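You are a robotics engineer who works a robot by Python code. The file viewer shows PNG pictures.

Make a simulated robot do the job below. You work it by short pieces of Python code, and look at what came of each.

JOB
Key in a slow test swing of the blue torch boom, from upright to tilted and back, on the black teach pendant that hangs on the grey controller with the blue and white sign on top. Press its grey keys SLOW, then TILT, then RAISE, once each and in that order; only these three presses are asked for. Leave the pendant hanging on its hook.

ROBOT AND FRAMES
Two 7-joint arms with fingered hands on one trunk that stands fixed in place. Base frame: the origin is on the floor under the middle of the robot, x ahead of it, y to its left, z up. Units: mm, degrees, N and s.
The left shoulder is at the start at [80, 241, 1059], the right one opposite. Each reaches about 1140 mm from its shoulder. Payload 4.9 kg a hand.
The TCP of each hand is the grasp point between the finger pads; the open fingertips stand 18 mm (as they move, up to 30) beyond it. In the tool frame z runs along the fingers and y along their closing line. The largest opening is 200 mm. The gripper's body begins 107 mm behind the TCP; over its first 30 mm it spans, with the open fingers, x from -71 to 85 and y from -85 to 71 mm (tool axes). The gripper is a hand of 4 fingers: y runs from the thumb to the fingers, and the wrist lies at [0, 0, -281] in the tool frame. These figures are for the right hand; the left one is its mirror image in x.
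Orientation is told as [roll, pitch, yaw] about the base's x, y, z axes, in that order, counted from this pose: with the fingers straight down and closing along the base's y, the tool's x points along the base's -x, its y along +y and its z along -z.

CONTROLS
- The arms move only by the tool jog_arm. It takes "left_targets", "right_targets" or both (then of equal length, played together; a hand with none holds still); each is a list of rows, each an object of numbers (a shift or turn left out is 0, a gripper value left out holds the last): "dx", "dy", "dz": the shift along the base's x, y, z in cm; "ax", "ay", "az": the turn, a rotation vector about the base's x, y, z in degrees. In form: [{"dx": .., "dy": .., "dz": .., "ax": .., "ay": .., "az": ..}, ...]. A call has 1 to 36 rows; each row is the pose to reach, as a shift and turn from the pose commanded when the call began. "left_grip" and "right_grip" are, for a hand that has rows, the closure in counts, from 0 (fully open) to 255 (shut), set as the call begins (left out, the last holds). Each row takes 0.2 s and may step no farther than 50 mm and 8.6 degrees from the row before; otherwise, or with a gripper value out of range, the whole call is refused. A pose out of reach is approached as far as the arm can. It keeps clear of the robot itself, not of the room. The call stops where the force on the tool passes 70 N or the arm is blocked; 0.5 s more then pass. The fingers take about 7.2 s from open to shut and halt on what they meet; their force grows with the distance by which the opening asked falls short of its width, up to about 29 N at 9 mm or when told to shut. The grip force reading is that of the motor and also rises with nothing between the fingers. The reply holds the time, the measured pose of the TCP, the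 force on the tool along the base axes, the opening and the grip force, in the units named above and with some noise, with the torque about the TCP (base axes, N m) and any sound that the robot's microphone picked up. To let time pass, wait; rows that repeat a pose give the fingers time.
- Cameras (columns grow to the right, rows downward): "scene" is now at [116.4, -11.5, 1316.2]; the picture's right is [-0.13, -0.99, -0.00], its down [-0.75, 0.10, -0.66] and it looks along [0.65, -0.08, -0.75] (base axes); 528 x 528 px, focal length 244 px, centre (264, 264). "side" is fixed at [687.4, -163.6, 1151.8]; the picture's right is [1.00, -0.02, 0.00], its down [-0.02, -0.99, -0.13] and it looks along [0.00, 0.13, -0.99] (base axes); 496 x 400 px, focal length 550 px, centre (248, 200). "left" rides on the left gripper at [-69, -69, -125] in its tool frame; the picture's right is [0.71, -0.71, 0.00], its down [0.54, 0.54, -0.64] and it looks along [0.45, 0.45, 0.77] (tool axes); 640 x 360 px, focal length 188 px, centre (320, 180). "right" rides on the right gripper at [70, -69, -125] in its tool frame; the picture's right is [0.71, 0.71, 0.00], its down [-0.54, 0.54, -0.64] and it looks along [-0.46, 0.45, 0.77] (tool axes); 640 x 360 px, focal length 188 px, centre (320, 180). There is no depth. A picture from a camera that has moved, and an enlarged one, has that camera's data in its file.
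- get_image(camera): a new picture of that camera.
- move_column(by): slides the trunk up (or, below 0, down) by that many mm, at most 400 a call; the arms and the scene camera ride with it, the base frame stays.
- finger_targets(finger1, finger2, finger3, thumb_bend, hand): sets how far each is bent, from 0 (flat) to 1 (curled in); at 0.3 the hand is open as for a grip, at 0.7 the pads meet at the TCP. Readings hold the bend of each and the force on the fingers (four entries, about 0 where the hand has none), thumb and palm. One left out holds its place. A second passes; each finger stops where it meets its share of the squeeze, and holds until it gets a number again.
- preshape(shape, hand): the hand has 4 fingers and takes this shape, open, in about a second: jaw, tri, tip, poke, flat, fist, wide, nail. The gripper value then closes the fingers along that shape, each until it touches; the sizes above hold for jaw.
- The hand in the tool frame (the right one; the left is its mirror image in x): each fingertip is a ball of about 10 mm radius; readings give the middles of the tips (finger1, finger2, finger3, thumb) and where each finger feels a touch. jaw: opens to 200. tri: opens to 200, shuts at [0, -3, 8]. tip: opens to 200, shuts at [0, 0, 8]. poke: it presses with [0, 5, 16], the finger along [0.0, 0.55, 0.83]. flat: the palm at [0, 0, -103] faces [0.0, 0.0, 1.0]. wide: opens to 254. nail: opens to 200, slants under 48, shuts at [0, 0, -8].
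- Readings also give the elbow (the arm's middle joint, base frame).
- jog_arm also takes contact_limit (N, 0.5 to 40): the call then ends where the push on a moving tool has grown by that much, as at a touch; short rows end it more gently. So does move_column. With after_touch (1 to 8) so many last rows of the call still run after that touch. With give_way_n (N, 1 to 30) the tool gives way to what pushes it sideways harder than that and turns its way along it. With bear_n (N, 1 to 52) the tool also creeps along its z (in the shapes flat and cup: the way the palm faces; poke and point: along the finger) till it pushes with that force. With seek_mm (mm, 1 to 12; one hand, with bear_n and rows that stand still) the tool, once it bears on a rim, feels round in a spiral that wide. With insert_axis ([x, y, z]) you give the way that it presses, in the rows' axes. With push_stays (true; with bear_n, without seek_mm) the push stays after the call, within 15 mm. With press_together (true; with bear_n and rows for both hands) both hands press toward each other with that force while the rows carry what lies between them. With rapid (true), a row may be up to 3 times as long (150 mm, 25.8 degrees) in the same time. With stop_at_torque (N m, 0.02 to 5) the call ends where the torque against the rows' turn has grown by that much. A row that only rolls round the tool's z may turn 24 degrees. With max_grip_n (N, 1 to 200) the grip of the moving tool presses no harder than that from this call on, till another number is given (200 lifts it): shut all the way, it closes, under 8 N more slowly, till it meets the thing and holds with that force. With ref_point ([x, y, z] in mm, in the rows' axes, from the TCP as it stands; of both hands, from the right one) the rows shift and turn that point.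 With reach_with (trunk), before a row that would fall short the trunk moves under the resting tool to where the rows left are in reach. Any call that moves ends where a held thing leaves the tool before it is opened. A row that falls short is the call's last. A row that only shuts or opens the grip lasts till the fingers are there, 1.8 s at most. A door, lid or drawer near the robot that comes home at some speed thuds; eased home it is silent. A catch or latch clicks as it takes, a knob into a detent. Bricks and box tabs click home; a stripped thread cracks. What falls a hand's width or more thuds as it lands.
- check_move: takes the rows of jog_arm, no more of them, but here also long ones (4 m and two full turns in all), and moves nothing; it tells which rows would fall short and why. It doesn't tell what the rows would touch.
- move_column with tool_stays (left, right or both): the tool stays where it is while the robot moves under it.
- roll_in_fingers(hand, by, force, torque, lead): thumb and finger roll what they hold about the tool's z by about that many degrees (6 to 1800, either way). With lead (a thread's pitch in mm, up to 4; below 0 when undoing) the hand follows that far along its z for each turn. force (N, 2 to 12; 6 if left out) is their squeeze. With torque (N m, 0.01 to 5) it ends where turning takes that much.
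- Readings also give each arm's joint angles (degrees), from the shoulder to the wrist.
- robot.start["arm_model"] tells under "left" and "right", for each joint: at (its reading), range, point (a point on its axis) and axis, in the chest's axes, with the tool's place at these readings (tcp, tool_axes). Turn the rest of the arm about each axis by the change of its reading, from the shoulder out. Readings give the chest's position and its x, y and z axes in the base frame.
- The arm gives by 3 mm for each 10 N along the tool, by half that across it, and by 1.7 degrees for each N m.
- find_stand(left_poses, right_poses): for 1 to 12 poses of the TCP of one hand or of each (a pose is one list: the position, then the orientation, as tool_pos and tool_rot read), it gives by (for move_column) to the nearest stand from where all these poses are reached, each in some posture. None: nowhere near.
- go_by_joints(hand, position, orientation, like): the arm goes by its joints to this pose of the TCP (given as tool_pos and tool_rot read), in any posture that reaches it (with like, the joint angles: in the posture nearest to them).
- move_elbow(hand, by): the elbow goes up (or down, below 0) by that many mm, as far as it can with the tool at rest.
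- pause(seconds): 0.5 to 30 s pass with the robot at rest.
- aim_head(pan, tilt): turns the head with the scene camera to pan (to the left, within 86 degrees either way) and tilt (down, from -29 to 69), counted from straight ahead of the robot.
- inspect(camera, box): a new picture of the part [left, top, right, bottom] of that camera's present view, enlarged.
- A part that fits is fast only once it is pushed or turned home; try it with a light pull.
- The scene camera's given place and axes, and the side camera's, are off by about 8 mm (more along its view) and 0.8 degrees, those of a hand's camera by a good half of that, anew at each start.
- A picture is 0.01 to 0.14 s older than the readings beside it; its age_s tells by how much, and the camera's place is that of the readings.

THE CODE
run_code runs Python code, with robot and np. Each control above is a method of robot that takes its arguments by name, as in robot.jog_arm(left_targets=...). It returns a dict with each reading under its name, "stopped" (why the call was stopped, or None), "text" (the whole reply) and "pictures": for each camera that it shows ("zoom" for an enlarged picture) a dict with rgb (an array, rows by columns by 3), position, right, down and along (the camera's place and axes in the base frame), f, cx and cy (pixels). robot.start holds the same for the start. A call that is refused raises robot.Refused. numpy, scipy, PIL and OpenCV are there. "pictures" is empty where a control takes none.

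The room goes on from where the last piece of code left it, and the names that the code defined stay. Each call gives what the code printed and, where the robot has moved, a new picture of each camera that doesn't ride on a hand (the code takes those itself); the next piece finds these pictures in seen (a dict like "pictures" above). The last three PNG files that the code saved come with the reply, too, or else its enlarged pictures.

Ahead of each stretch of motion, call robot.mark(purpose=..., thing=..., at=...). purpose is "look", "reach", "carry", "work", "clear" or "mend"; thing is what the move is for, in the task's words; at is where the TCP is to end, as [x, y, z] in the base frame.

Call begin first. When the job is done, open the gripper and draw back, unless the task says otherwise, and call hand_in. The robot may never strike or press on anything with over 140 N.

Request:
begin()

```text
The code runs in /workdir/runs/start0.
time: 0.0
left_tool_pos: [485.7, 100.7, 460.0]
left_tool_rot: [0.0, 0.1, 0.0]
left_contact_force: [0.2, 0.8, -0.3]
left_wrist_torque: [0.02, -0.04, 0.01]
left_grip_width: 200.1
left_gripper_force: 0.0
left_shape: jaw
left_bend: [0.3, 0.3, 0.3, 0.3]
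left_finger forces: [0.0, 0.0, 0.1, 0.1, 0.1, 0.0]
left_fingertips: [[-110.0, -0.1, 7.7], [-0.1, 110.1, 7.2], [110.6, -0.3, 7.8], [0.1, -109.8, 8.0]]
left_joint angles: [-14.4, -0.8, -4.6, 114.9, -0.1, -114.1, 109.0]
left_elbow: [112.3, 229.6, 611.1]
right_tool_pos: [319.3, -250.9, 376.9]
right_tool_rot: [0.0, 0.1, 0.1]
right_contact_force: [0.1, 0.7, 0.1]
right_wrist_torque: [-0.04, -0.02, -0.02]
right_grip_width: 199.9
right_gripper_force: 0.1
right_shape: jaw
right_bend: [0.3, 0.3, 0.3, 0.3]
right_finger forces: [0.0, 0.1, 0.0, 0.0, 0.0, 0.0]
right_fingertips: [[109.4, -0.3, 7.5], [0.1, 109.0, 7.1], [-109.5, -0.3, 8.3], [-0.4, -109.4, 8.7]]
right_joint angles: [-12.7, -28.9, 8.9, 125.8, 4.3, -97.1, -84.6]
right_elbow: [-94.0, -287.6, 645.6]
trunk travel left (down, up): [-77.0, 763.0]
chest position: [0.9, 0.4, 1058.8]
chest axes: [[1.0, 0.0004, -0.0016], [-0.0004, 1.0, 0.0005], [0.0016, -0.0005, 1.0]]
head pan, tilt: [-7.4, 48.7]
at 0 s; pictures: scene, side
```

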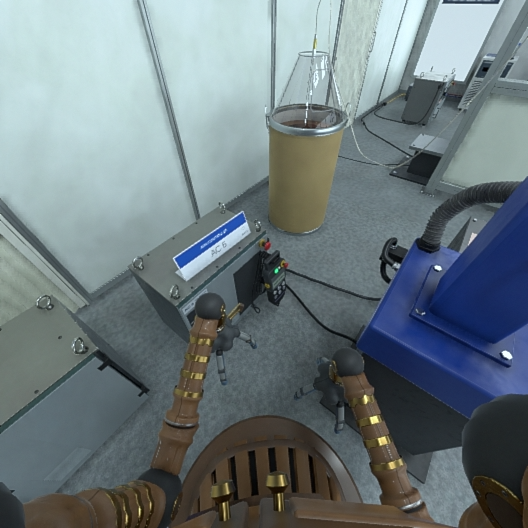

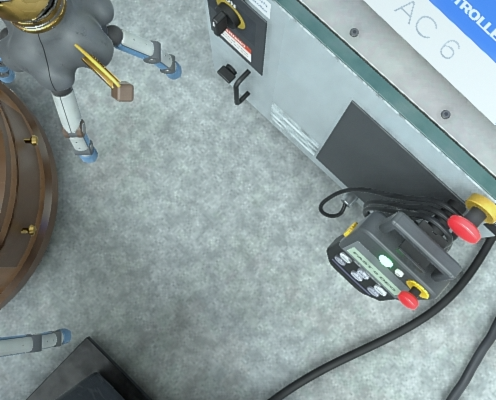

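```python
print(robot.start.keys())
for k,v in robot.start['pictures'].items():
    print(k,{a:b for a,b in v.items() if a!='rgb'})
r1=robot.inspect(camera='side',box=[320,200,440,320])
r2=robot.inspect(camera='scene',box=[240,235,310,315])
print(r1['text'],r2['text'])
print(robot.start['arm_model'])
```

```text
dict_keys(['stopped', 'text', 'time', 'left_tool_pos', 'left_tool_rot', 'left_contact_force', 'left_wrist_torque', 'left_grip_width', 'left_gripper_force', 'left_shape', 'left_bend', 'left_finger forces', 'left_fingertips', 'left_joint angles', 'left_elbow', 'right_tool_pos', 'right_tool_rot', 'right_contact_force', 'right_wrist_torque', 'right_grip_width', 'right_gripper_force', 'right_shape', 'right_bend', 'right_finger forces', 'right_fingertips', 'right_joint angles', 'right_elbow', 'trunk travel left (down, up)', 'chest position', 'chest axes', 'head pan, tilt', 'pictures', 'arm_model'])
scene {'position': array([ 116.4,  -11.5, 1316.2]), 'right': array([-1.277e-01, -9.918e-01, -3.000e-04]), 'down': array([-0.7466,  0.0963, -0.6583]), 'along': array([ 0.6529, -0.0838, -0.7528]), 'f': 244.0, 'cx': 264.0, 'cy': 264.0, 'age_s': 0.024}
right {'position': array([ 249.4, -319.6,  501.2]), 'right': array([-7.084e-01,  7.059e-01, -3.000e-04]), 'down': array([0.5405, 0.5427, 0.643 ]), 'along': array([ 0.4541,  0.4553, -0.7659]), 'f': 188.4, 'cx': 320.0, 'cy': 180.0, 'age_s': 0.049}
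left {'position': array([555.6,  32. , 584.5]), 'right': array([-7.079e-01, -7.064e-01,  1.000e-04]), 'down': array([-0.5405,  0.5417,  0.6436]), 'along': array([-0.4548,  0.4556, -0.7654]), 'f': 188.4, 'cx': 320.0, 'cy': 180.0, 'age_s': 0.026}
side {'position': array([ 687.4, -163.6, 1151.8]), 'right': array([ 0.9998, -0.0186,  0.    ]), 'down': array([-0.0185, -0.9916, -0.128 ]), 'along': array([ 0.0024,  0.128 , -0.9918]), 'f': 549.5, 'cx': 248.0, 'cy': 200.0, 'age_s': 0.033}
3.33 times; it has an f, cx and cy of its own 6.60 times; it has an f, cx and cy of its own
{'left': {'at': [-14.39, -0.76, -4.62, 114.92, -0.08, -114.12, 109.01], 'range': [[-107.0, 107.0], [-66.0, 124.0], [-147.0, 147.0], [2.0, 147.0], [-164.0, 164.0], [-115.0, 115.0], [-172.0, 172.0]], 'point': [[78.2, 241.5, 110.5], [78.3, 241.5, 0.1], [76.8, 241.8, -134.0], [112.4, 229.2, -447.5], [242.4, 184.5, -431.0], [484.4, 101.2, -315.7], [484.5, 101.1, -385.7]], 'axis': [[-0.0016, 0.0005, 1.0], [-0.2486, -0.9686, 0.0001], [0.0113, -0.0028, 0.9999], [-0.3259, -0.9454, 0.001], [-0.8621, 0.2967, -0.4107], [-0.3253, -0.9456, -0.0003], [-0.0022, 0.0005, 1.0]], 'slides': [False, False, False, False, False, False, False], 'tcp': [485.0, 101.0, -596.4], 'tool_axes': [[-1.0, -0.0004, -0.0022], [-0.0004, 1.0, -0.0005], [0.0022, -0.0005, -1.0]]}, 'right': {'at': [-12.67, -28.88, 8.91, 125.75, 4.32, -97.11, -84.64], 'range': [[-107.0, 107.0], [-66.0, 124.0], [-147.0, 147.0], [2.0, 147.0], [-164.0, 164.0], [-115.0, 115.0], [-172.0, 172.0]], 'point': [[78.2, -240.4, 110.7], [78.3, -240.4, 0.4], [15.3, -254.7, -117.2], [-95.4, -286.4, -411.2], [40.5, -276.7, -435.5], [317.8, -250.6, -400.2], [317.9, -250.6, -470.2]], 'axis': [[0.0016, -0.0005, -1.0], [0.2193, -0.9757, 0.0008], [-0.4699, -0.1063, -0.8763], [0.0841, -0.9936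, 0.0754], [0.9877, 0.0932, 0.1259], [0.0938, -0.9956, 0.0008], [0.0022, -0.0006, -1.0]], 'slides': [False, False, False, False, False, False, False], 'tcp': [318.4, -250.7, -680.9], 'tool_axes': [[-1.0, -0.0005, -0.0022], [-0.0005, 1.0, -0.0006], [0.0022, -0.0006, -1.0]]}}
at 0 s; pictures: 002_zoom.png, 003_zoom.png
```

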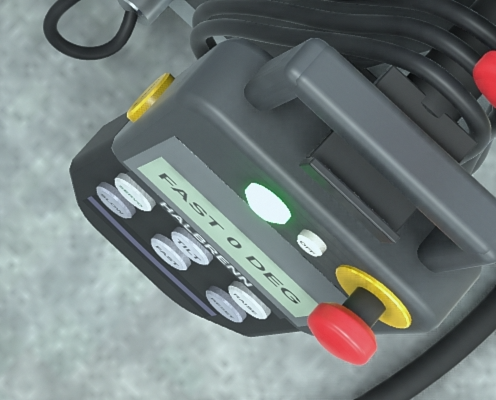

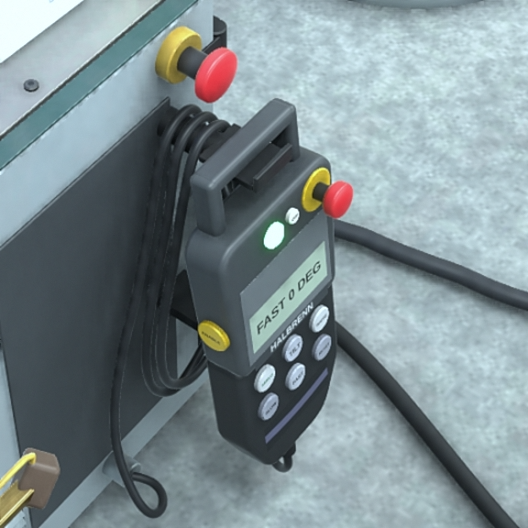

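```python
from PIL import Image
z1=robot.inspect(camera='side',box=[330,238,400,302])['pictures']['zoom']
z2=robot.inspect(camera='scene',box=[262,272,292,302])['pictures']['zoom']
for n,z in (('a',z1),('b',z2)):
    print({a:b for a,b in z.items() if a!='rgb'}, z['rgb'].shape)
    im=Image.fromarray(z['rgb']); im.resize((im.width*2,im.height*2),Image.LANCZOS).save(n+'.png')
L=robot.get_image(camera='left')['pictures']['left'];R=robot.get_image(camera='right')['pictures']['right']
Image.fromarray(np.vstack([L['rgb'],R['rgb']])).save('c.png')
```

```text
{'position': array([ 687.4, -163.6, 1151.8]), 'right': array([ 0.9998, -0.0186,  0.    ]), 'down': array([-0.0185, -0.9916, -0.128 ]), 'along': array([ 0.0024,  0.128 , -0.9918]), 'f': 3434.3, 'cx': -483.2, 'cy': -237.5, 'age_s': 0.033} (400, 496, 3)
{'position': array([ 116.4,  -11.5, 1316.2]), 'right': array([-1.277e-01, -9.918e-01, -3.000e-04]), 'down': array([-0.7466,  0.0963, -0.6583]), 'along': array([ 0.6529, -0.0838, -0.7528]), 'f': 3904.5, 'cx': 56.0, 'cy': -104.0, 'age_s': 0.024} (528, 528, 3)
at 0 s; pictures: a.png, b.png, c.png
```

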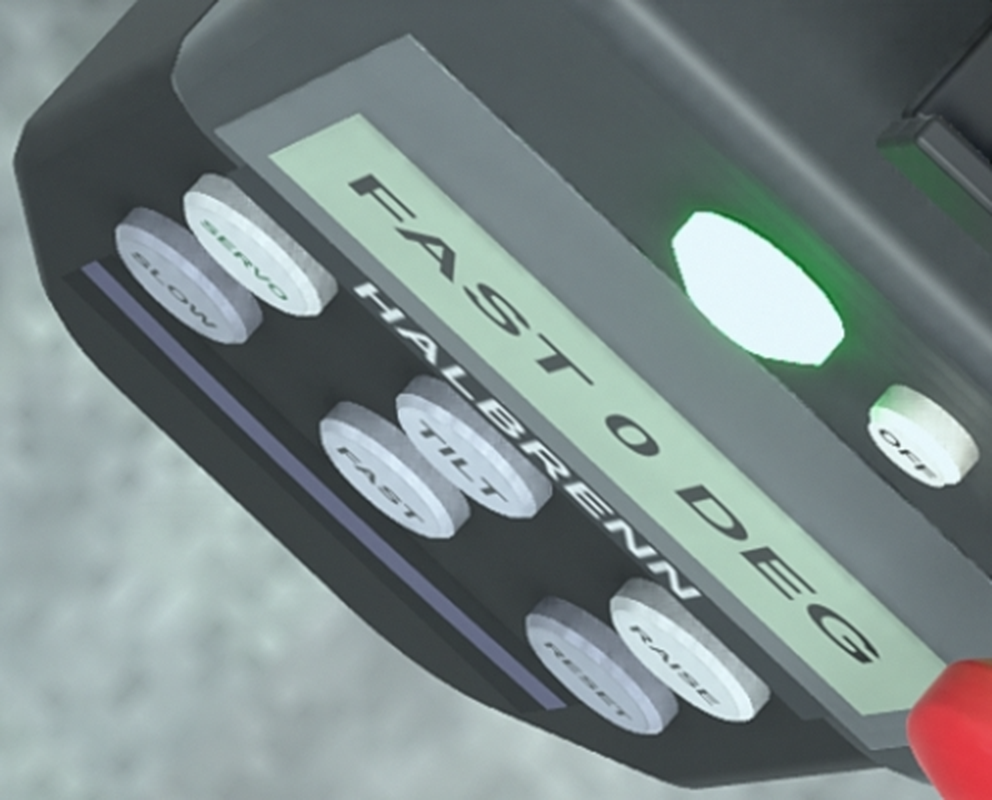

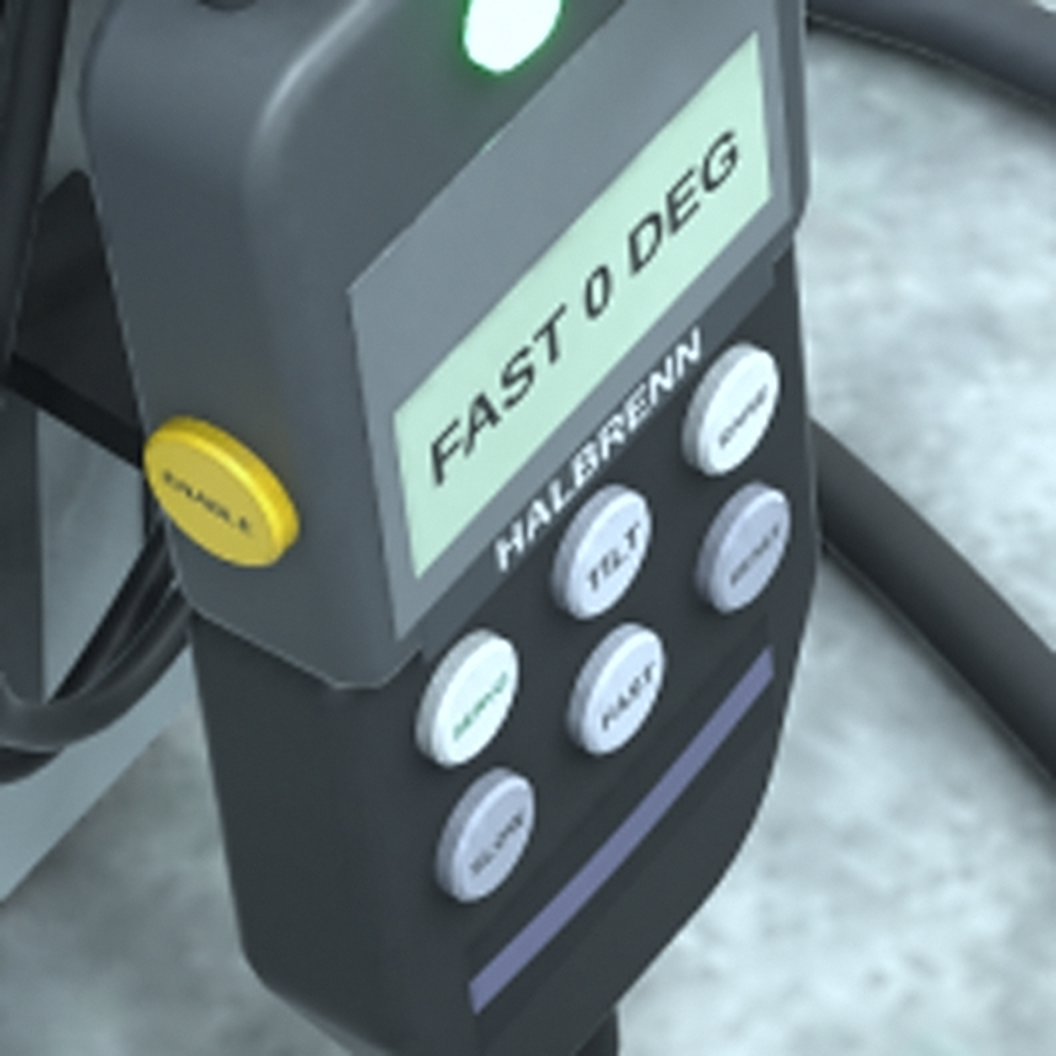

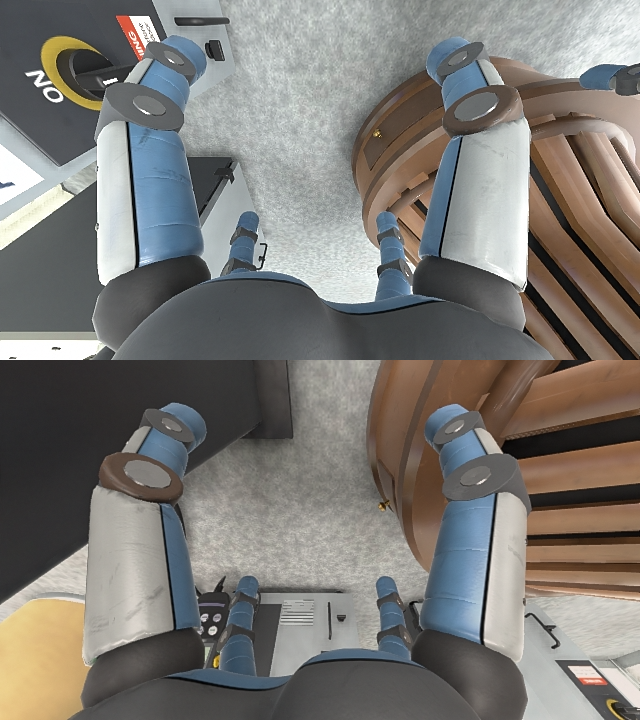

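```python
np.set_printoptions(precision=2,suppress=True)
def ray(c,u,v):
    d=np.array(c['along'])+np.array(c['right'])*(u-c['cx'])/c['f']+np.array(c['down'])*(v-c['cy'])/c['f']
    return np.array(c['position'],float),d/np.linalg.norm(d)
def tri(rs):
    A=np.zeros((3,3));b=np.zeros(3)
    for p,d in rs:
        M=np.eye(3)-np.outer(d,d);A+=M;b+=M@p
    x=np.linalg.solve(A,b)
    return x,[np.linalg.norm(np.cross(x-p,d)) for p,d in rs]
def proj(c,x):
    d=np.array(x)-c['position'];z=d@c['along']
    return np.array([c['cx']+c['f']*(d@c['right'])/z,c['cy']+c['f']*(d@c['down'])/z])
pa=dict(SERVO=(248,254),TILT=(462,456),RAISE=(678,659),SLOW=(178,284),FAST=(384,478),RESET=(592,674),d_tl=(360,114),d_bl=(270,155),d_br=(864,715),OFF=(910,451))
pb=dict(SERVO=(476,703),TILT=(610,556),RAISE=(739,413),SLOW=(494,839),FAST=(624,692),RESET=(751,551),d_tl=(394,414),d_bl=(417,580),d_br=(771,195))
K={}
for k in pb:
    x,e=tri([ray(z1,pa[k][0]/2,pa[k][1]/2),ray(z2,pb[k][0]/2,pb[k][1]/2)]);K[k]=x;print(k,x,e)
z3=robot.inspect(camera='right',box=[170,205,270,315])['pictures']['zoom']
print({a:b for a,b in z3.items() if a!='rgb'})
im=Image.fromarray(z3['rgb']); im.resize((im.width*2,im.height*2),Image.LANCZOS).save('a.png')
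z4=robot.inspect(camera='scene',box=[300,130,528,500])['pictures']['zoom']
im=Image.fromarray(z4['rgb']); im.resize((im.width*2,im.height*2),Image.LANCZOS).save('b.png')
z5=robot.inspect(camera='scene',box=[120,190,320,390])['pictures']['zoom']
im=Image.fromarray(z5['rgb']); im.resize((im.width*2,im.height*2),Image.LANCZOS).save('c.png')
```

```text
SERVO [ 844.32 -155.65  242.93] [np.float64(10.165342110324033), np.float64(10.165342110324092)]
TILT [ 871.52 -182.69  241.86] [np.float64(10.33836018279734), np.float64(10.338360182797405)]
RAISE [ 898.89 -209.68  240.69] [np.float64(10.452201226117968), np.float64(10.45220122611801)]
SLOW [ 840.85 -159.14  207.01] [np.float64(10.458243866565017), np.float64(10.458243866565045)]
FAST [ 868.07 -186.04  206.1 ] [np.float64(10.55473275374269), np.float64(10.554732753742794)]
RESET [ 895.63 -213.17  204.23] [np.float64(10.705975795925687), np.float64(10.705975795925685)]
d_tl [ 843.82 -140.23  326.42] [np.float64(9.528571499686636), np.float64(9.528571499686649)]
d_bl [ 839.95 -144.01  286.28] [np.float64(9.984837307192949), np.float64(9.984837307193015)]
d_br [ 911.61 -215.06  283.95] [np.float64(10.217730858938557), np.float64(10.21773085893857)]
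{'position': array([ 249.4, -319.6,  501.2]), 'right': array([-0.71,  0.71, -0.  ]), 'down': array([0.54, 0.54, 0.64]), 'along': array([ 0.45,  0.46, -0.77]), 'f': 616.7, 'cx': 647.3, 'cy': -81.8, 'age_s': 0.049}
at 0 s; pictures: a.png, b.png, c.png
```

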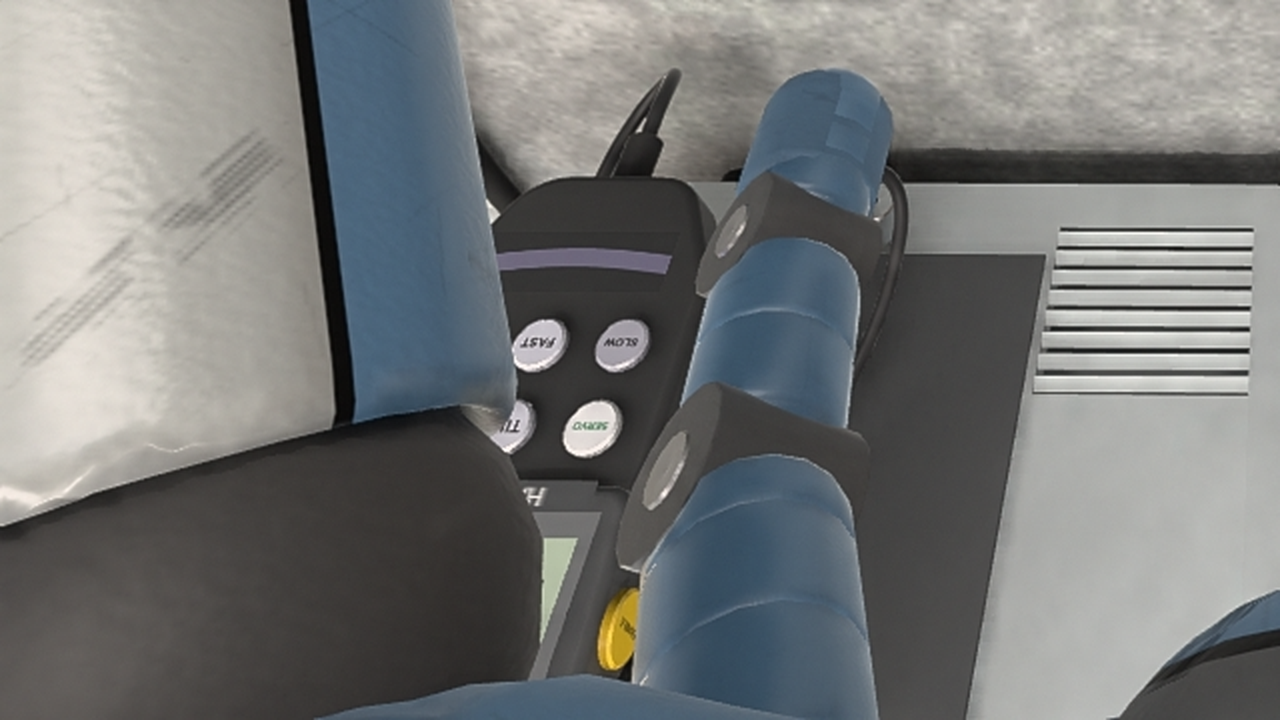

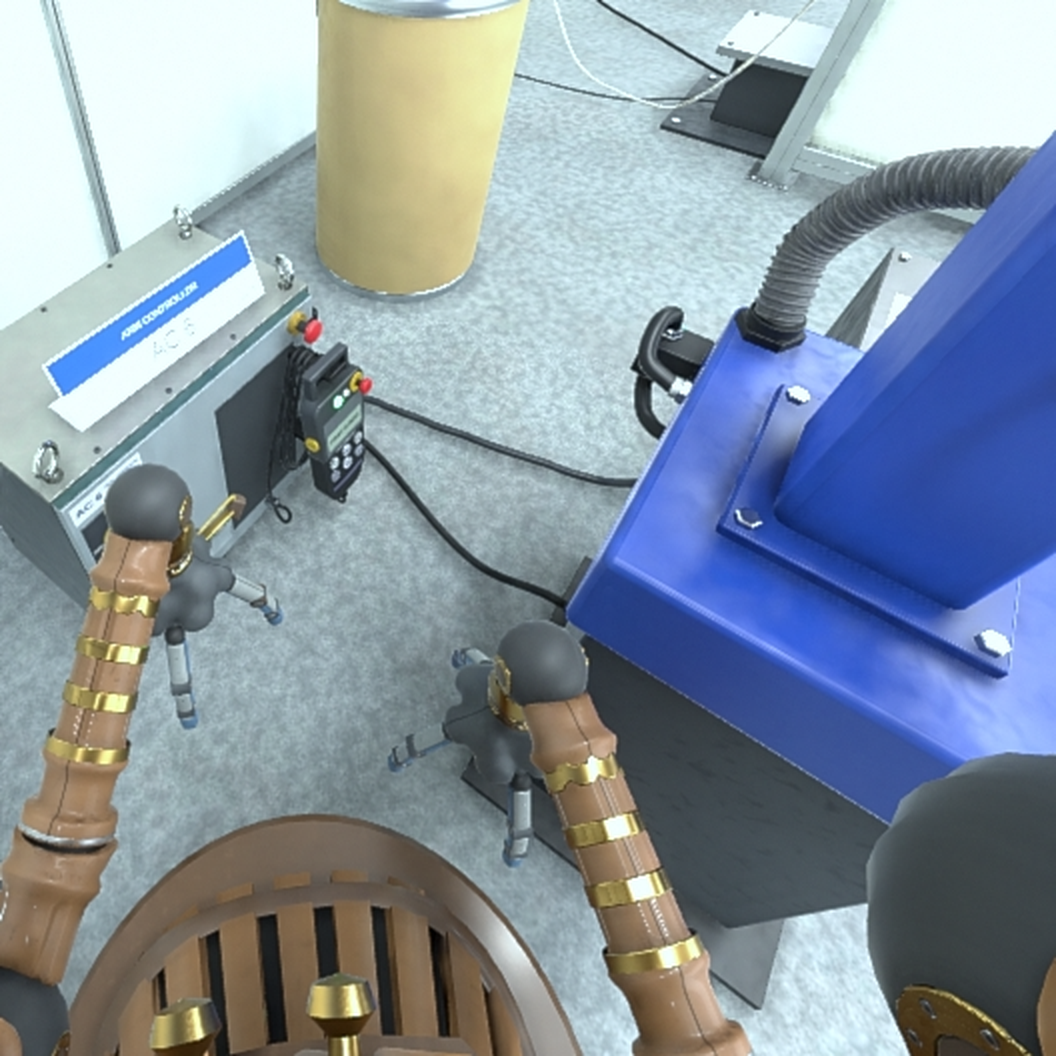

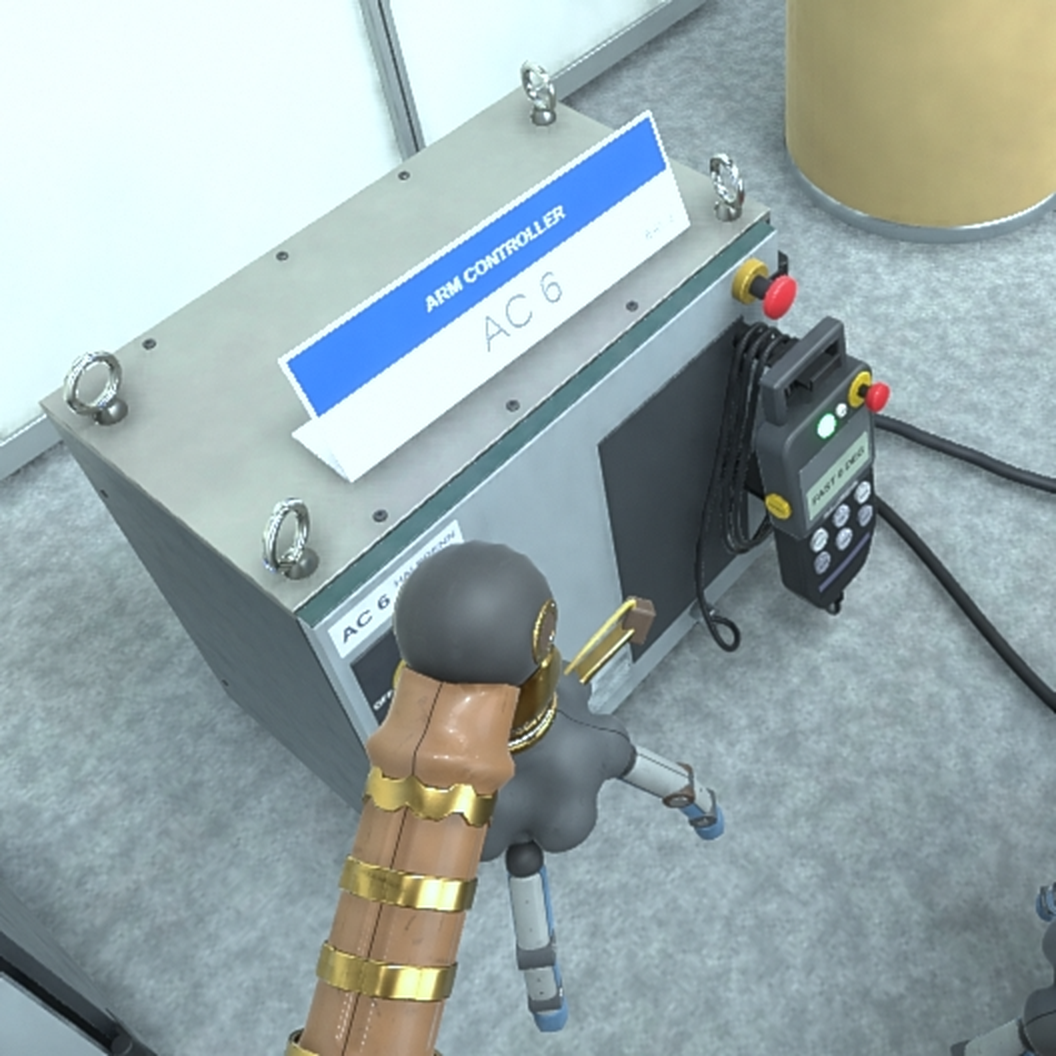

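```python
pc=dict(SERVO=(590,428),SLOW=(621,345),FAST=(538,344))
for k in pc:
    rs=[ray(z1,pa[k][0]/2,pa[k][1]/2),ray(z2,pb[k][0]/2,pb[k][1]/2),ray(z3,pc[k][0]/2,pc[k][1]/2)]
    print(k,tri(rs),tri([rs[0],rs[2]]),tri(rs[1:]))
S=robot.start['pictures']
def onz(c,u,v,z):
    p,d=ray(c,u,v);return p+d*(z-p[2])/d[2]
print('plate corner',onz(S['side'],90,338,10))
for z in (0,300,500,600,700,800):
    print(z,'blue corner low',onz(z4,568/2,618/2,z),'top',onz(z4,608/2,560/2,z),'far',onz(z4,738/2,312/2,z),'near',onz(z4,890/2,822/2,z))
print(onz(z4,462/2,778/2,10),onz(z4,762/2,1008/2,10),onz(z4,588/2,558/2,10))
z6=robot.inspect(camera='side',box=[0,280,200,400])['pictures']['zoom']
im=Image.fromarray(z6['rgb']); im.resize((im.width*2,im.height*2),Image.LANCZOS).save('a.png')
z7=robot.inspect(camera='scene',box=[290,220,440,440])['pictures']['zoom']
im=Image.fromarray(z7['rgb']); im.resize((im.width*2,im.height*2),Image.LANCZOS).save('b.png')
im=Image.fromarray(R['rgb']); im.resize((im.width*2,im.height*2),Image.LANCZOS).save('c.png')
```

```text
SERVO (array([ 839.11, -154.82,  257.78]), [np.float64(10.282700567490311), np.float64(11.206531072929002), np.float64(2.049127398611427)]) (array([ 846.13, -149.45,  256.64]), [np.float64(3.3178777691275796), np.float64(3.3178777691275965)]) (array([ 823.47, -160.51,  267.13]), [np.float64(1.3604824528034176), np.float64(1.3604824528034007)])
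SLOW (array([ 835.43, -158.08,  223.1 ]), [np.float64(10.501771481594059), np.float64(11.669080365765348), np.float64(2.1678698871479716)]) (array([ 842.7 , -152.53,  221.5 ]), [np.float64(3.2328741261245617), np.float64(3.232874126124518)]) (array([ 818.59, -163.86,  234.19]), [np.float64(1.4133420152958989), np.float64(1.4133420152960194)])
FAST (array([ 862.04, -184.5 ,  222.64]), [np.float64(10.596111073782463), np.float64(11.770724309101652), np.float64(2.125928578737363)]) (array([ 869.32, -179.09,  221.05]), [np.float64(3.3889239466713006), np.float64(3.388923946671178)]) (array([ 844.77, -189.71,  233.71]), [np.float64(1.8602907653171683), np.float64(1.860290765317302)])
plate corner [ 364.33 -292.59   10.  ]
0 blue corner low [ 590.81 -590.52    0.  ] top [ 697.44 -717.88    0.  ] far [ 1359.92 -1379.82     0.  ] near [ 199.63 -979.64    0.  ]
300 blue corner low [ 482.67 -458.55  300.  ] top [ 565.   -556.88  300.  ] far [ 1076.49 -1067.94   300.  ] near [ 180.66 -758.97  300.  ]
500 blue corner low [ 410.59 -370.56  500.  ] top [ 476.71 -449.54  500.  ] far [ 887.53 -860.02  500.  ] near [ 168.01 -611.86  500.  ]
600 blue corner low [ 374.54 -326.57  600.  ] top [ 432.57 -395.87  600.  ] far [ 793.05 -756.06  600.  ] near [ 161.69 -538.31  600.  ]
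700 blue corner low [ 338.5  -282.58  700.  ] top [ 388.42 -342.2   700.  ] far [ 698.57 -652.1   700.  ] near [ 155.37 -464.75  700.  ]
800 blue corner low [ 302.46 -238.59  800.  ] top [ 344.28 -288.54  800.  ] far [ 604.1  -548.14  800.  ] near [ 149.04 -391.2   800.  ]
[ 347.72 -308.38   10.  ] [  17.26 -644.56   10.  ] [ 702.48 -673.87   10.  ]
at 0 s; pictures: a.png, b.png, c.png
```

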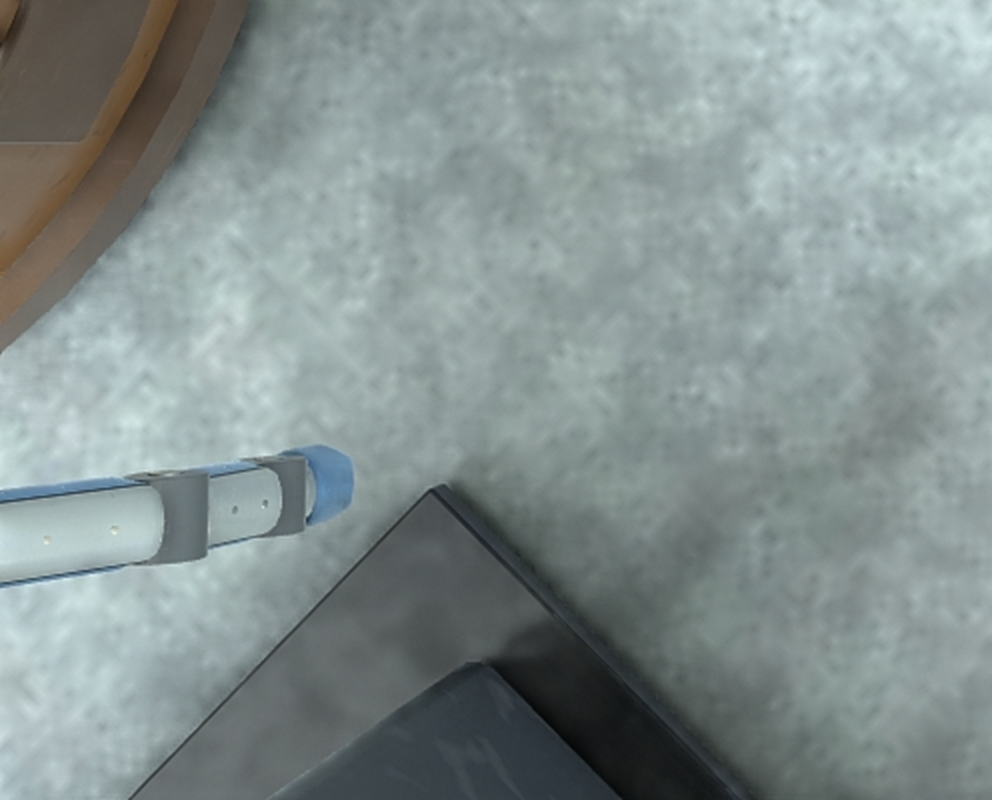

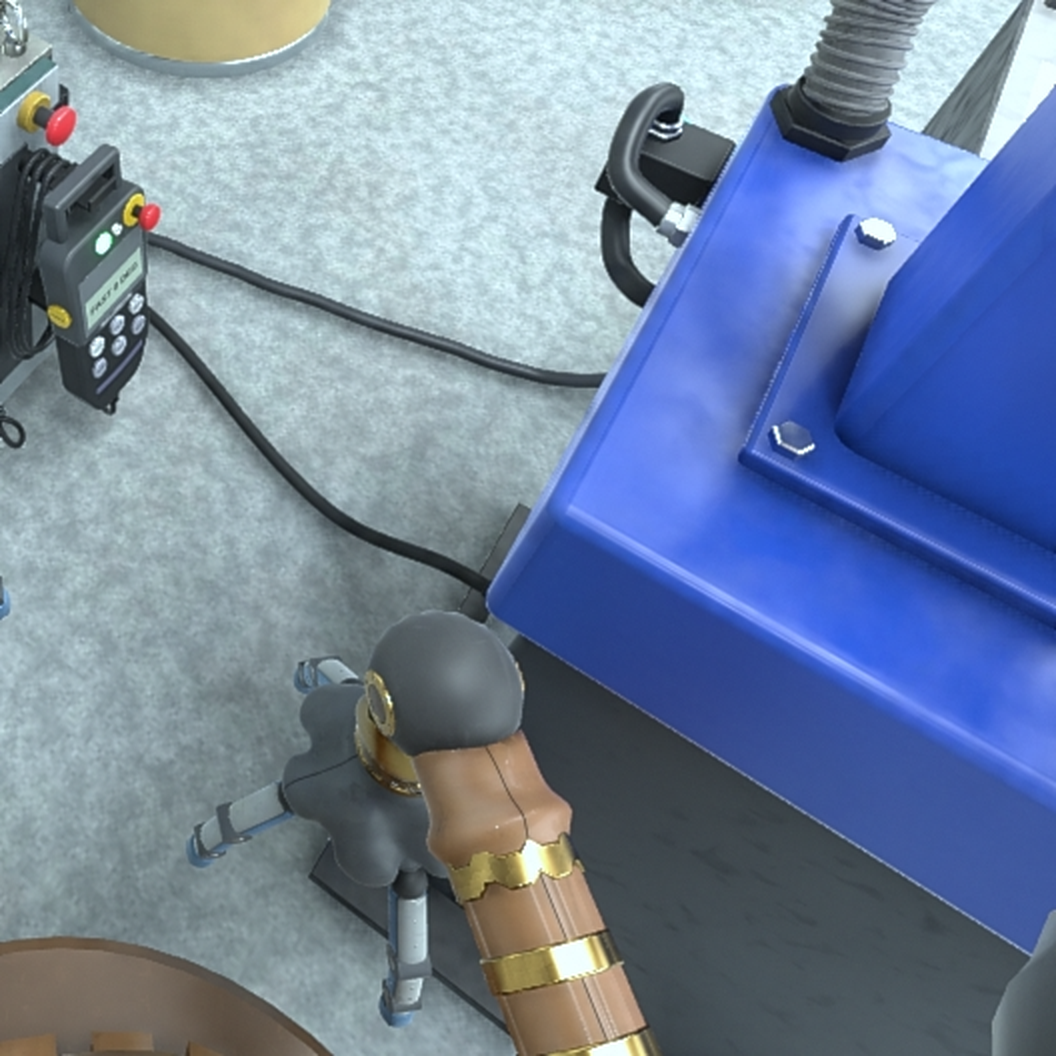

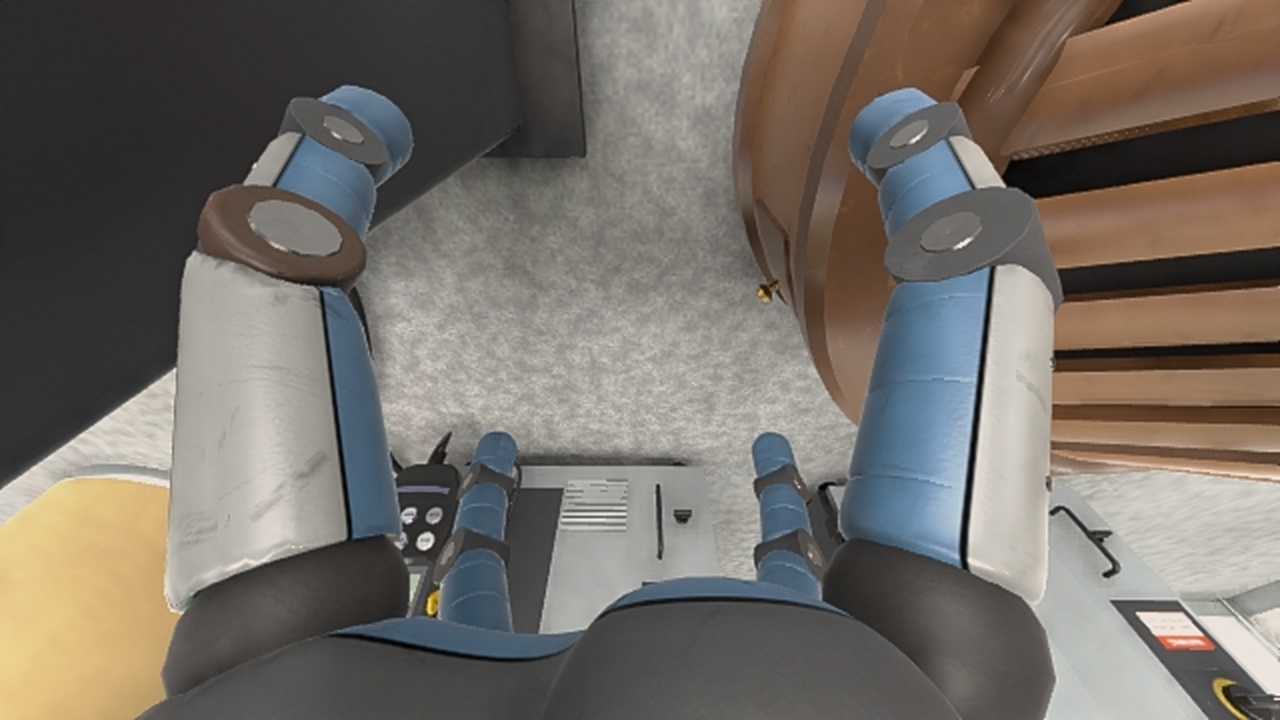

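```python
from scipy.spatial.transform import Rotation as Rot
from PIL import ImageDraw
R0=np.diag([-1.,1,-1])
def toolR(rpy): return Rot.from_euler('xyz',rpy,degrees=True).as_matrix()@R0
def rpy(Rm): return Rot.from_matrix(Rm@R0.T).as_euler('xyz',degrees=True)
st=robot.start
P={}
for h in ('left','right'):
    Rm=toolR(st[h+'_tool_rot']);p=np.array(st[h+'_tool_pos'])
    for i,t in enumerate(st[h+'_fingertips']): P[h[0]+str(i)]=p+Rm@np.array(t)
    P[h[0]+'w']=p+Rm@np.array([0,0,-281.])
print(P)
def tile(cam,X,half=10,size=264):
    c=S[cam];u,v=proj(c,X)
    z=robot.inspect(camera=cam,box=[int(max(0,u-half)),int(max(0,v-half)),int(u+half),int(v+half)])['pictures']['zoom']
    uu,vv=proj(z,X)
    im=Image.fromarray(z['rgb']).crop((int(uu)-size//2,int(vv)-size//2,int(uu)+size//2,int(vv)+size//2))
    d=ImageDraw.Draw(im);m=size//2;d.line([m-6,m,m+6,m],fill='red');d.line([m,m-6,m,m+6],fill='red')
    z=dict(z);z['cx']-=int(uu)-size//2;z['cy']-=int(vv)-size//2
    return im,z
T={}
lst=[('side','l0'),('side','l3'),('side','r2'),('scene','l3'),('scene','l2'),('scene','r1'),('scene','r0'),('scene','r2')]
W=Image.new('RGB',(264*4,264*2))
for i,(c,k) in enumerate(lst):
    im,z=tile(c,P[k]);T[c,k]=z;W.paste(im,(264*(i%4),264*(i//4)));print(c,k,z['f'],10*z['f']/((P[k]-z['position'])@z['along']))
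W.save('a.png')
W=Image.new('RGB',(528*2,528))
for i,k in enumerate(['lw','rw']):
    im,z=tile('scene',P[k],half=25,size=528);T['scene',k]=z;W.paste(im,(528*i,0))
W.save('b.png')
```

```text
{'l0': array([595.69, 100.6 , 452.11]), 'l1': array([485.79, 210.8 , 452.8 ]), 'l2': array([375.09, 100.4 , 452.39]), 'l3': array([485.59,  -9.1 , 452.  ]), 'lw': array([486.19, 100.7 , 741.  ]), 'r0': array([ 209.89, -251.39,  369.59]), 'r1': array([ 319. , -141.9,  369.8]), 'r2': array([ 428.79, -251.01,  368.41]), 'r3': array([ 319.88, -360.3 ,  368.2 ]), 'rw': array([ 319.79, -250.9 ,  657.9 ])}
side l0 8791.9 120.84222365533253
side l3 8791.9 123.24751913089433
side r2 8791.9 114.90302390726744
scene l3 3904.5 43.80139018593887
scene l2 3904.5 48.21601919025244
scene r1 3904.5 45.631807584575874
scene r0 3904.5 49.19065541098327
scene r2 3904.5 41.64690658425289
at 0 s; pictures: a.png, b.png
```

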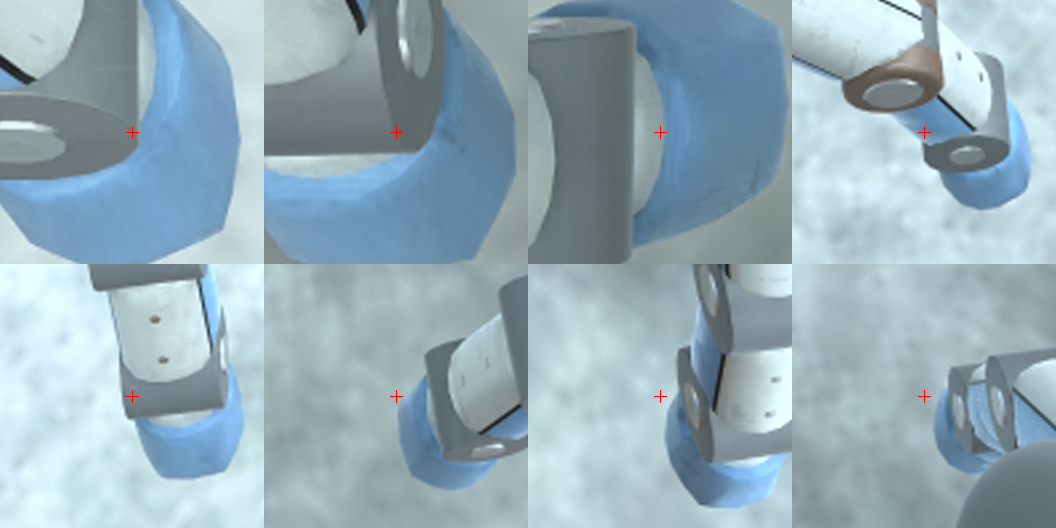

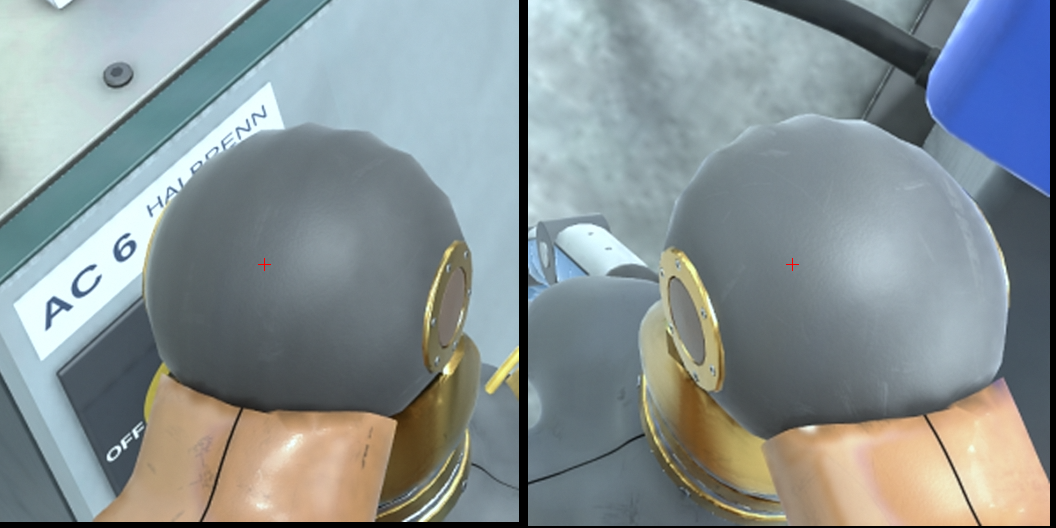

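```python
from scipy.optimize import least_squares
known=[('side','l0',119,151),('side','l3',128,162),('side','r2',140,120),('scene','l3',194,165),('scene','l2',192,166),('scene','r1',182,178),('scene','r0',195,184),('scene','r2',185,166),('scene','lw',308,286),('scene','rw',308,288)]
def corr(c,q):
    B=np.array([c['right'],c['down'],c['along']]).T
    B2=B@Rot.from_rotvec(np.radians(q[3:])).as_matrix()
    return dict(position=np.array(c['position'])+B@q[:3],right=B2[:,0],down=B2[:,1],along=B2[:,2],f=c['f'],cx=c['cx'],cy=c['cy'])
obs=[]
for k in pb:
    obs+= [('side',z1,k,pa[k][0]/2,pa[k][1]/2),('scene',z2,k,pb[k][0]/2,pb[k][1]/2)]
for k in pc: obs.append(('right',z3,k,pc[k][0]/2,pc[k][1]/2))
obs+=[('side',z6,'plate',432/2,489/2),('scene',z7,'plate',312/2,874/2),('right',R,'plate',583/2,157/2)]
obs+=[('side',z6,'ped',482/2,664/2),('right',R,'ped',520/2,126/2)]
K0=dict(K);K0['plate']=np.array([364,-293,15.]);K0['ped']=np.array([370,-365,15.])
names=list(K0);cams=['side','scene','right']
def res(x):
    q={c:x[6*i:6*i+6] for i,c in enumerate(cams)};X={k:x[18+3*i:21+3*i] for i,k in enumerate(names)}
    r=[]
    for c in cams:
        s=0.6 if c=='right' else 1
        r+=list(q[c][:3]/(np.array([5,5,8])*s))+list(q[c][3:]/(0.5*s))
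    for c,k,u,v in known:
        z=corr(T[c,k],q[c]);dd=(P[k]-z['position'])@z['along']
        r+=list((proj(z,P[k])-[u,v])*dd/z['f']/1.5)
    for c,z,k,u,v in obs:
        z=corr(z,q[c]);dd=(X[k]-z['position'])@z['along']
        r+=list((proj(z,X[k])-[u,v])*dd/z['f']/(3 if k in('plate','ped') else 0.7))
    return np.array(r)
s=least_squares(res,np.r_[np.zeros(18),np.concatenate([K0[k] for k in names])])
Q={c:s.x[6*i:6*i+6] for i,c in enumerate(cams)};K={k:s.x[18+3*i:21+3*i] for i,k in enumerate(names)}
print(Q,s.cost);[print(k,v) for k,v in K.items()]
A=np.array([K[k] for k in ['SERVO','TILT','RAISE','SLOW','FAST','RESET']]);n=np.linalg.svd(A-A.mean(0))[2][2];n*=np.sign(n[0]);print('n',n)
c7=corr(z7,Q['scene']);c5=corr(z5,Q['scene']);cs=corr(S['side'],Q['side'])
for z in (500,550,600,650,700,750): print(z,'low',onz(c7,488/2,604/2,z),'top',onz(c7,560/2,505/2,z),'far',onz(c7,772/2,90/2,z),'ped top',onz(c7,520/2,640/2,z))
print('screw',tri([ray(c5,513/2,405/2),ray(cs,354,32)]),tri([ray(c5,632/2,306/2),ray(cs,446,114)]))
print('panel corner',tri([ray(c5,599/2,444/2),ray(cs,352,101)]))
print('wrist radius',165*((P['lw']-T['scene','lw']['position'])@T['scene','lw']['along'])/T['scene','lw']['f'])
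```

```text
{'side': array([ 0.65, -2.62, -5.89, -0.22,  0.08,  0.21]), 'scene': array([-2.59, -0.72, -2.78,  0.46, -0.66, -0.03]), 'right': array([ 2.06,  0.07,  0.22, -0.  ,  0.15, -0.01])} 5.707705777766736
SERVO [ 848.12 -148.52  254.79]
TILT [ 874.86 -175.22  254.62]
RAISE [ 901.69 -201.89  254.57]
SLOW [ 844.59 -151.76  219.49]
FAST [ 871.58 -178.47  219.01]
RESET [ 898.44 -205.26  218.74]
d_tl [ 847.72 -133.26  336.6 ]
d_bl [ 843.86 -136.95  297.03]
d_br [ 914.18 -207.3   297.5 ]
plate [ 361.81 -292.54   24.46]
ped [ 385.45 -359.64   33.48]
n [ 0.7   0.7  -0.13]
500 low [ 423.45 -360.49  500.  ] top [ 491.44 -443.41  500.  ] far [ 908.37 -847.36  500.  ] ped top [ 395.6  -373.11  500.  ]
550 low [ 404.65 -339.01  550.  ] top [ 468.48 -416.86  550.  ] far [ 859.95 -796.15  550.  ] ped top [ 378.49 -350.86  550.  ]
600 low [ 385.84 -317.53  600.  ] top [ 445.52 -390.32  600.  ] far [ 811.53 -744.94  600.  ] ped top [ 361.38 -328.61  600.  ]
650 low [ 367.03 -296.05  650.  ] top [ 422.56 -363.78  650.  ] far [ 763.11 -693.73  650.  ] ped top [ 344.27 -306.36  650.  ]
700 low [ 348.22 -274.57  700.  ] top [ 399.6  -337.24  700.  ] far [ 714.69 -642.52  700.  ] ped top [ 327.17 -284.11  700.  ]
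750 low [ 329.41 -253.09  750.  ] top [ 376.64 -310.69  750.  ] far [ 666.27 -591.31  750.  ] ped top [ 310.06 -261.86  750.  ]
screw (array([821.34, 115.51, 531.7 ]), [np.float64(0.43938751915085295), np.float64(0.4393875191508822)]) (array([925.44,  13.39, 529.36]), [np.float64(0.2468439532859023), np.float64(0.24684395328583741)])
panel corner (array([829.34,  52.43, 462.01]), [np.float64(0.13741198338401048), np.float64(0.13741198338407198)])
wrist radius 42.581441708457895
at 0 s; pictures: none, as the robot has not moved
```

```python
robot.mark(purpose='look',thing='blue torch boom and teach pendant',at=list(st['right_tool_pos']))
r=robot.aim_head(pan=-42,tilt=24)
print(r['text'])
c=robot.get_image(camera='scene')['pictures']['scene']
im=Image.fromarray(c['rgb']); im.resize((im.width*2,im.height*2),Image.LANCZOS).save('a.png')
print({a:b for a,b in c.items() if a!='rgb'})
```

```text
time: 1.4
left_tool_pos: [485.9, 100.5, 460.0]
left_tool_rot: [0.0, 0.1, 0.0]
left_contact_force: [-0.9, -0.1, -0.4]
left_wrist_torque: [0.01, 0.02, 0.01]
left_grip_width: 200.1
left_gripper_force: 0.1
left_shape: jaw
left_bend: [0.3, 0.3, 0.3, 0.3]
left_finger forces: [0.0, 0.0, 0.1, 0.0, 0.0, 0.1]
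left_fingertips: [[-110.0, -0.1, 7.7], [-0.1, 110.1, 7.2], [110.6, -0.3, 7.8], [0.1, -109.8, 8.0]]
left_joint angles: [-14.4, -0.8, -4.6, 114.9, -0.1, -114.1, 109.0]
left_elbow: [112.3, 229.6, 611.1]
right_tool_pos: [319.3, -251.0, 376.9]
right_tool_rot: [0.0, 0.1, 0.0]
right_contact_force: [-0.4, 0.1, -0.7]
right_wrist_torque: [0.01, 0.01, 0.01]
right_grip_width: 199.9
right_gripper_force: 0.0
right_shape: jaw
right_bend: [0.3, 0.3, 0.3, 0.3]
right_finger forces: [0.1, 0.0, 0.0, 0.1, 0.0, 0.0]
right_fingertips: [[109.4, -0.3, 7.5], [0.1, 109.0, 7.1], [-109.5, -0.3, 8.3], [-0.4, -109.4, 8.7]]
right_joint angles: [-12.7, -28.9, 8.9, 125.8, 4.3, -97.1, -84.6]
right_elbow: [-94.0, -287.6, 645.6]
trunk travel left (down, up): [-77.0, 763.0]
chest position: [1.0, 0.4, 1058.8]
chest axes: [[1.0, 0.0, -0.0016], [0.0, 1.0, 0.0005], [0.0016, -0.0005, 1.0]]
head pan, tilt: [-41.9, 24.0]
{'position': array([ 108. ,  -68.9, 1357.1]), 'right': array([-0.67, -0.74,  0.  ]), 'down': array([-0.3 ,  0.27, -0.91]), 'along': array([ 0.68, -0.61, -0.41]), 'f': 244.0, 'cx': 264.0, 'cy': 264.0, 'age_s': 0.025}
at 1 s; pictures: scene, side, a.png
```

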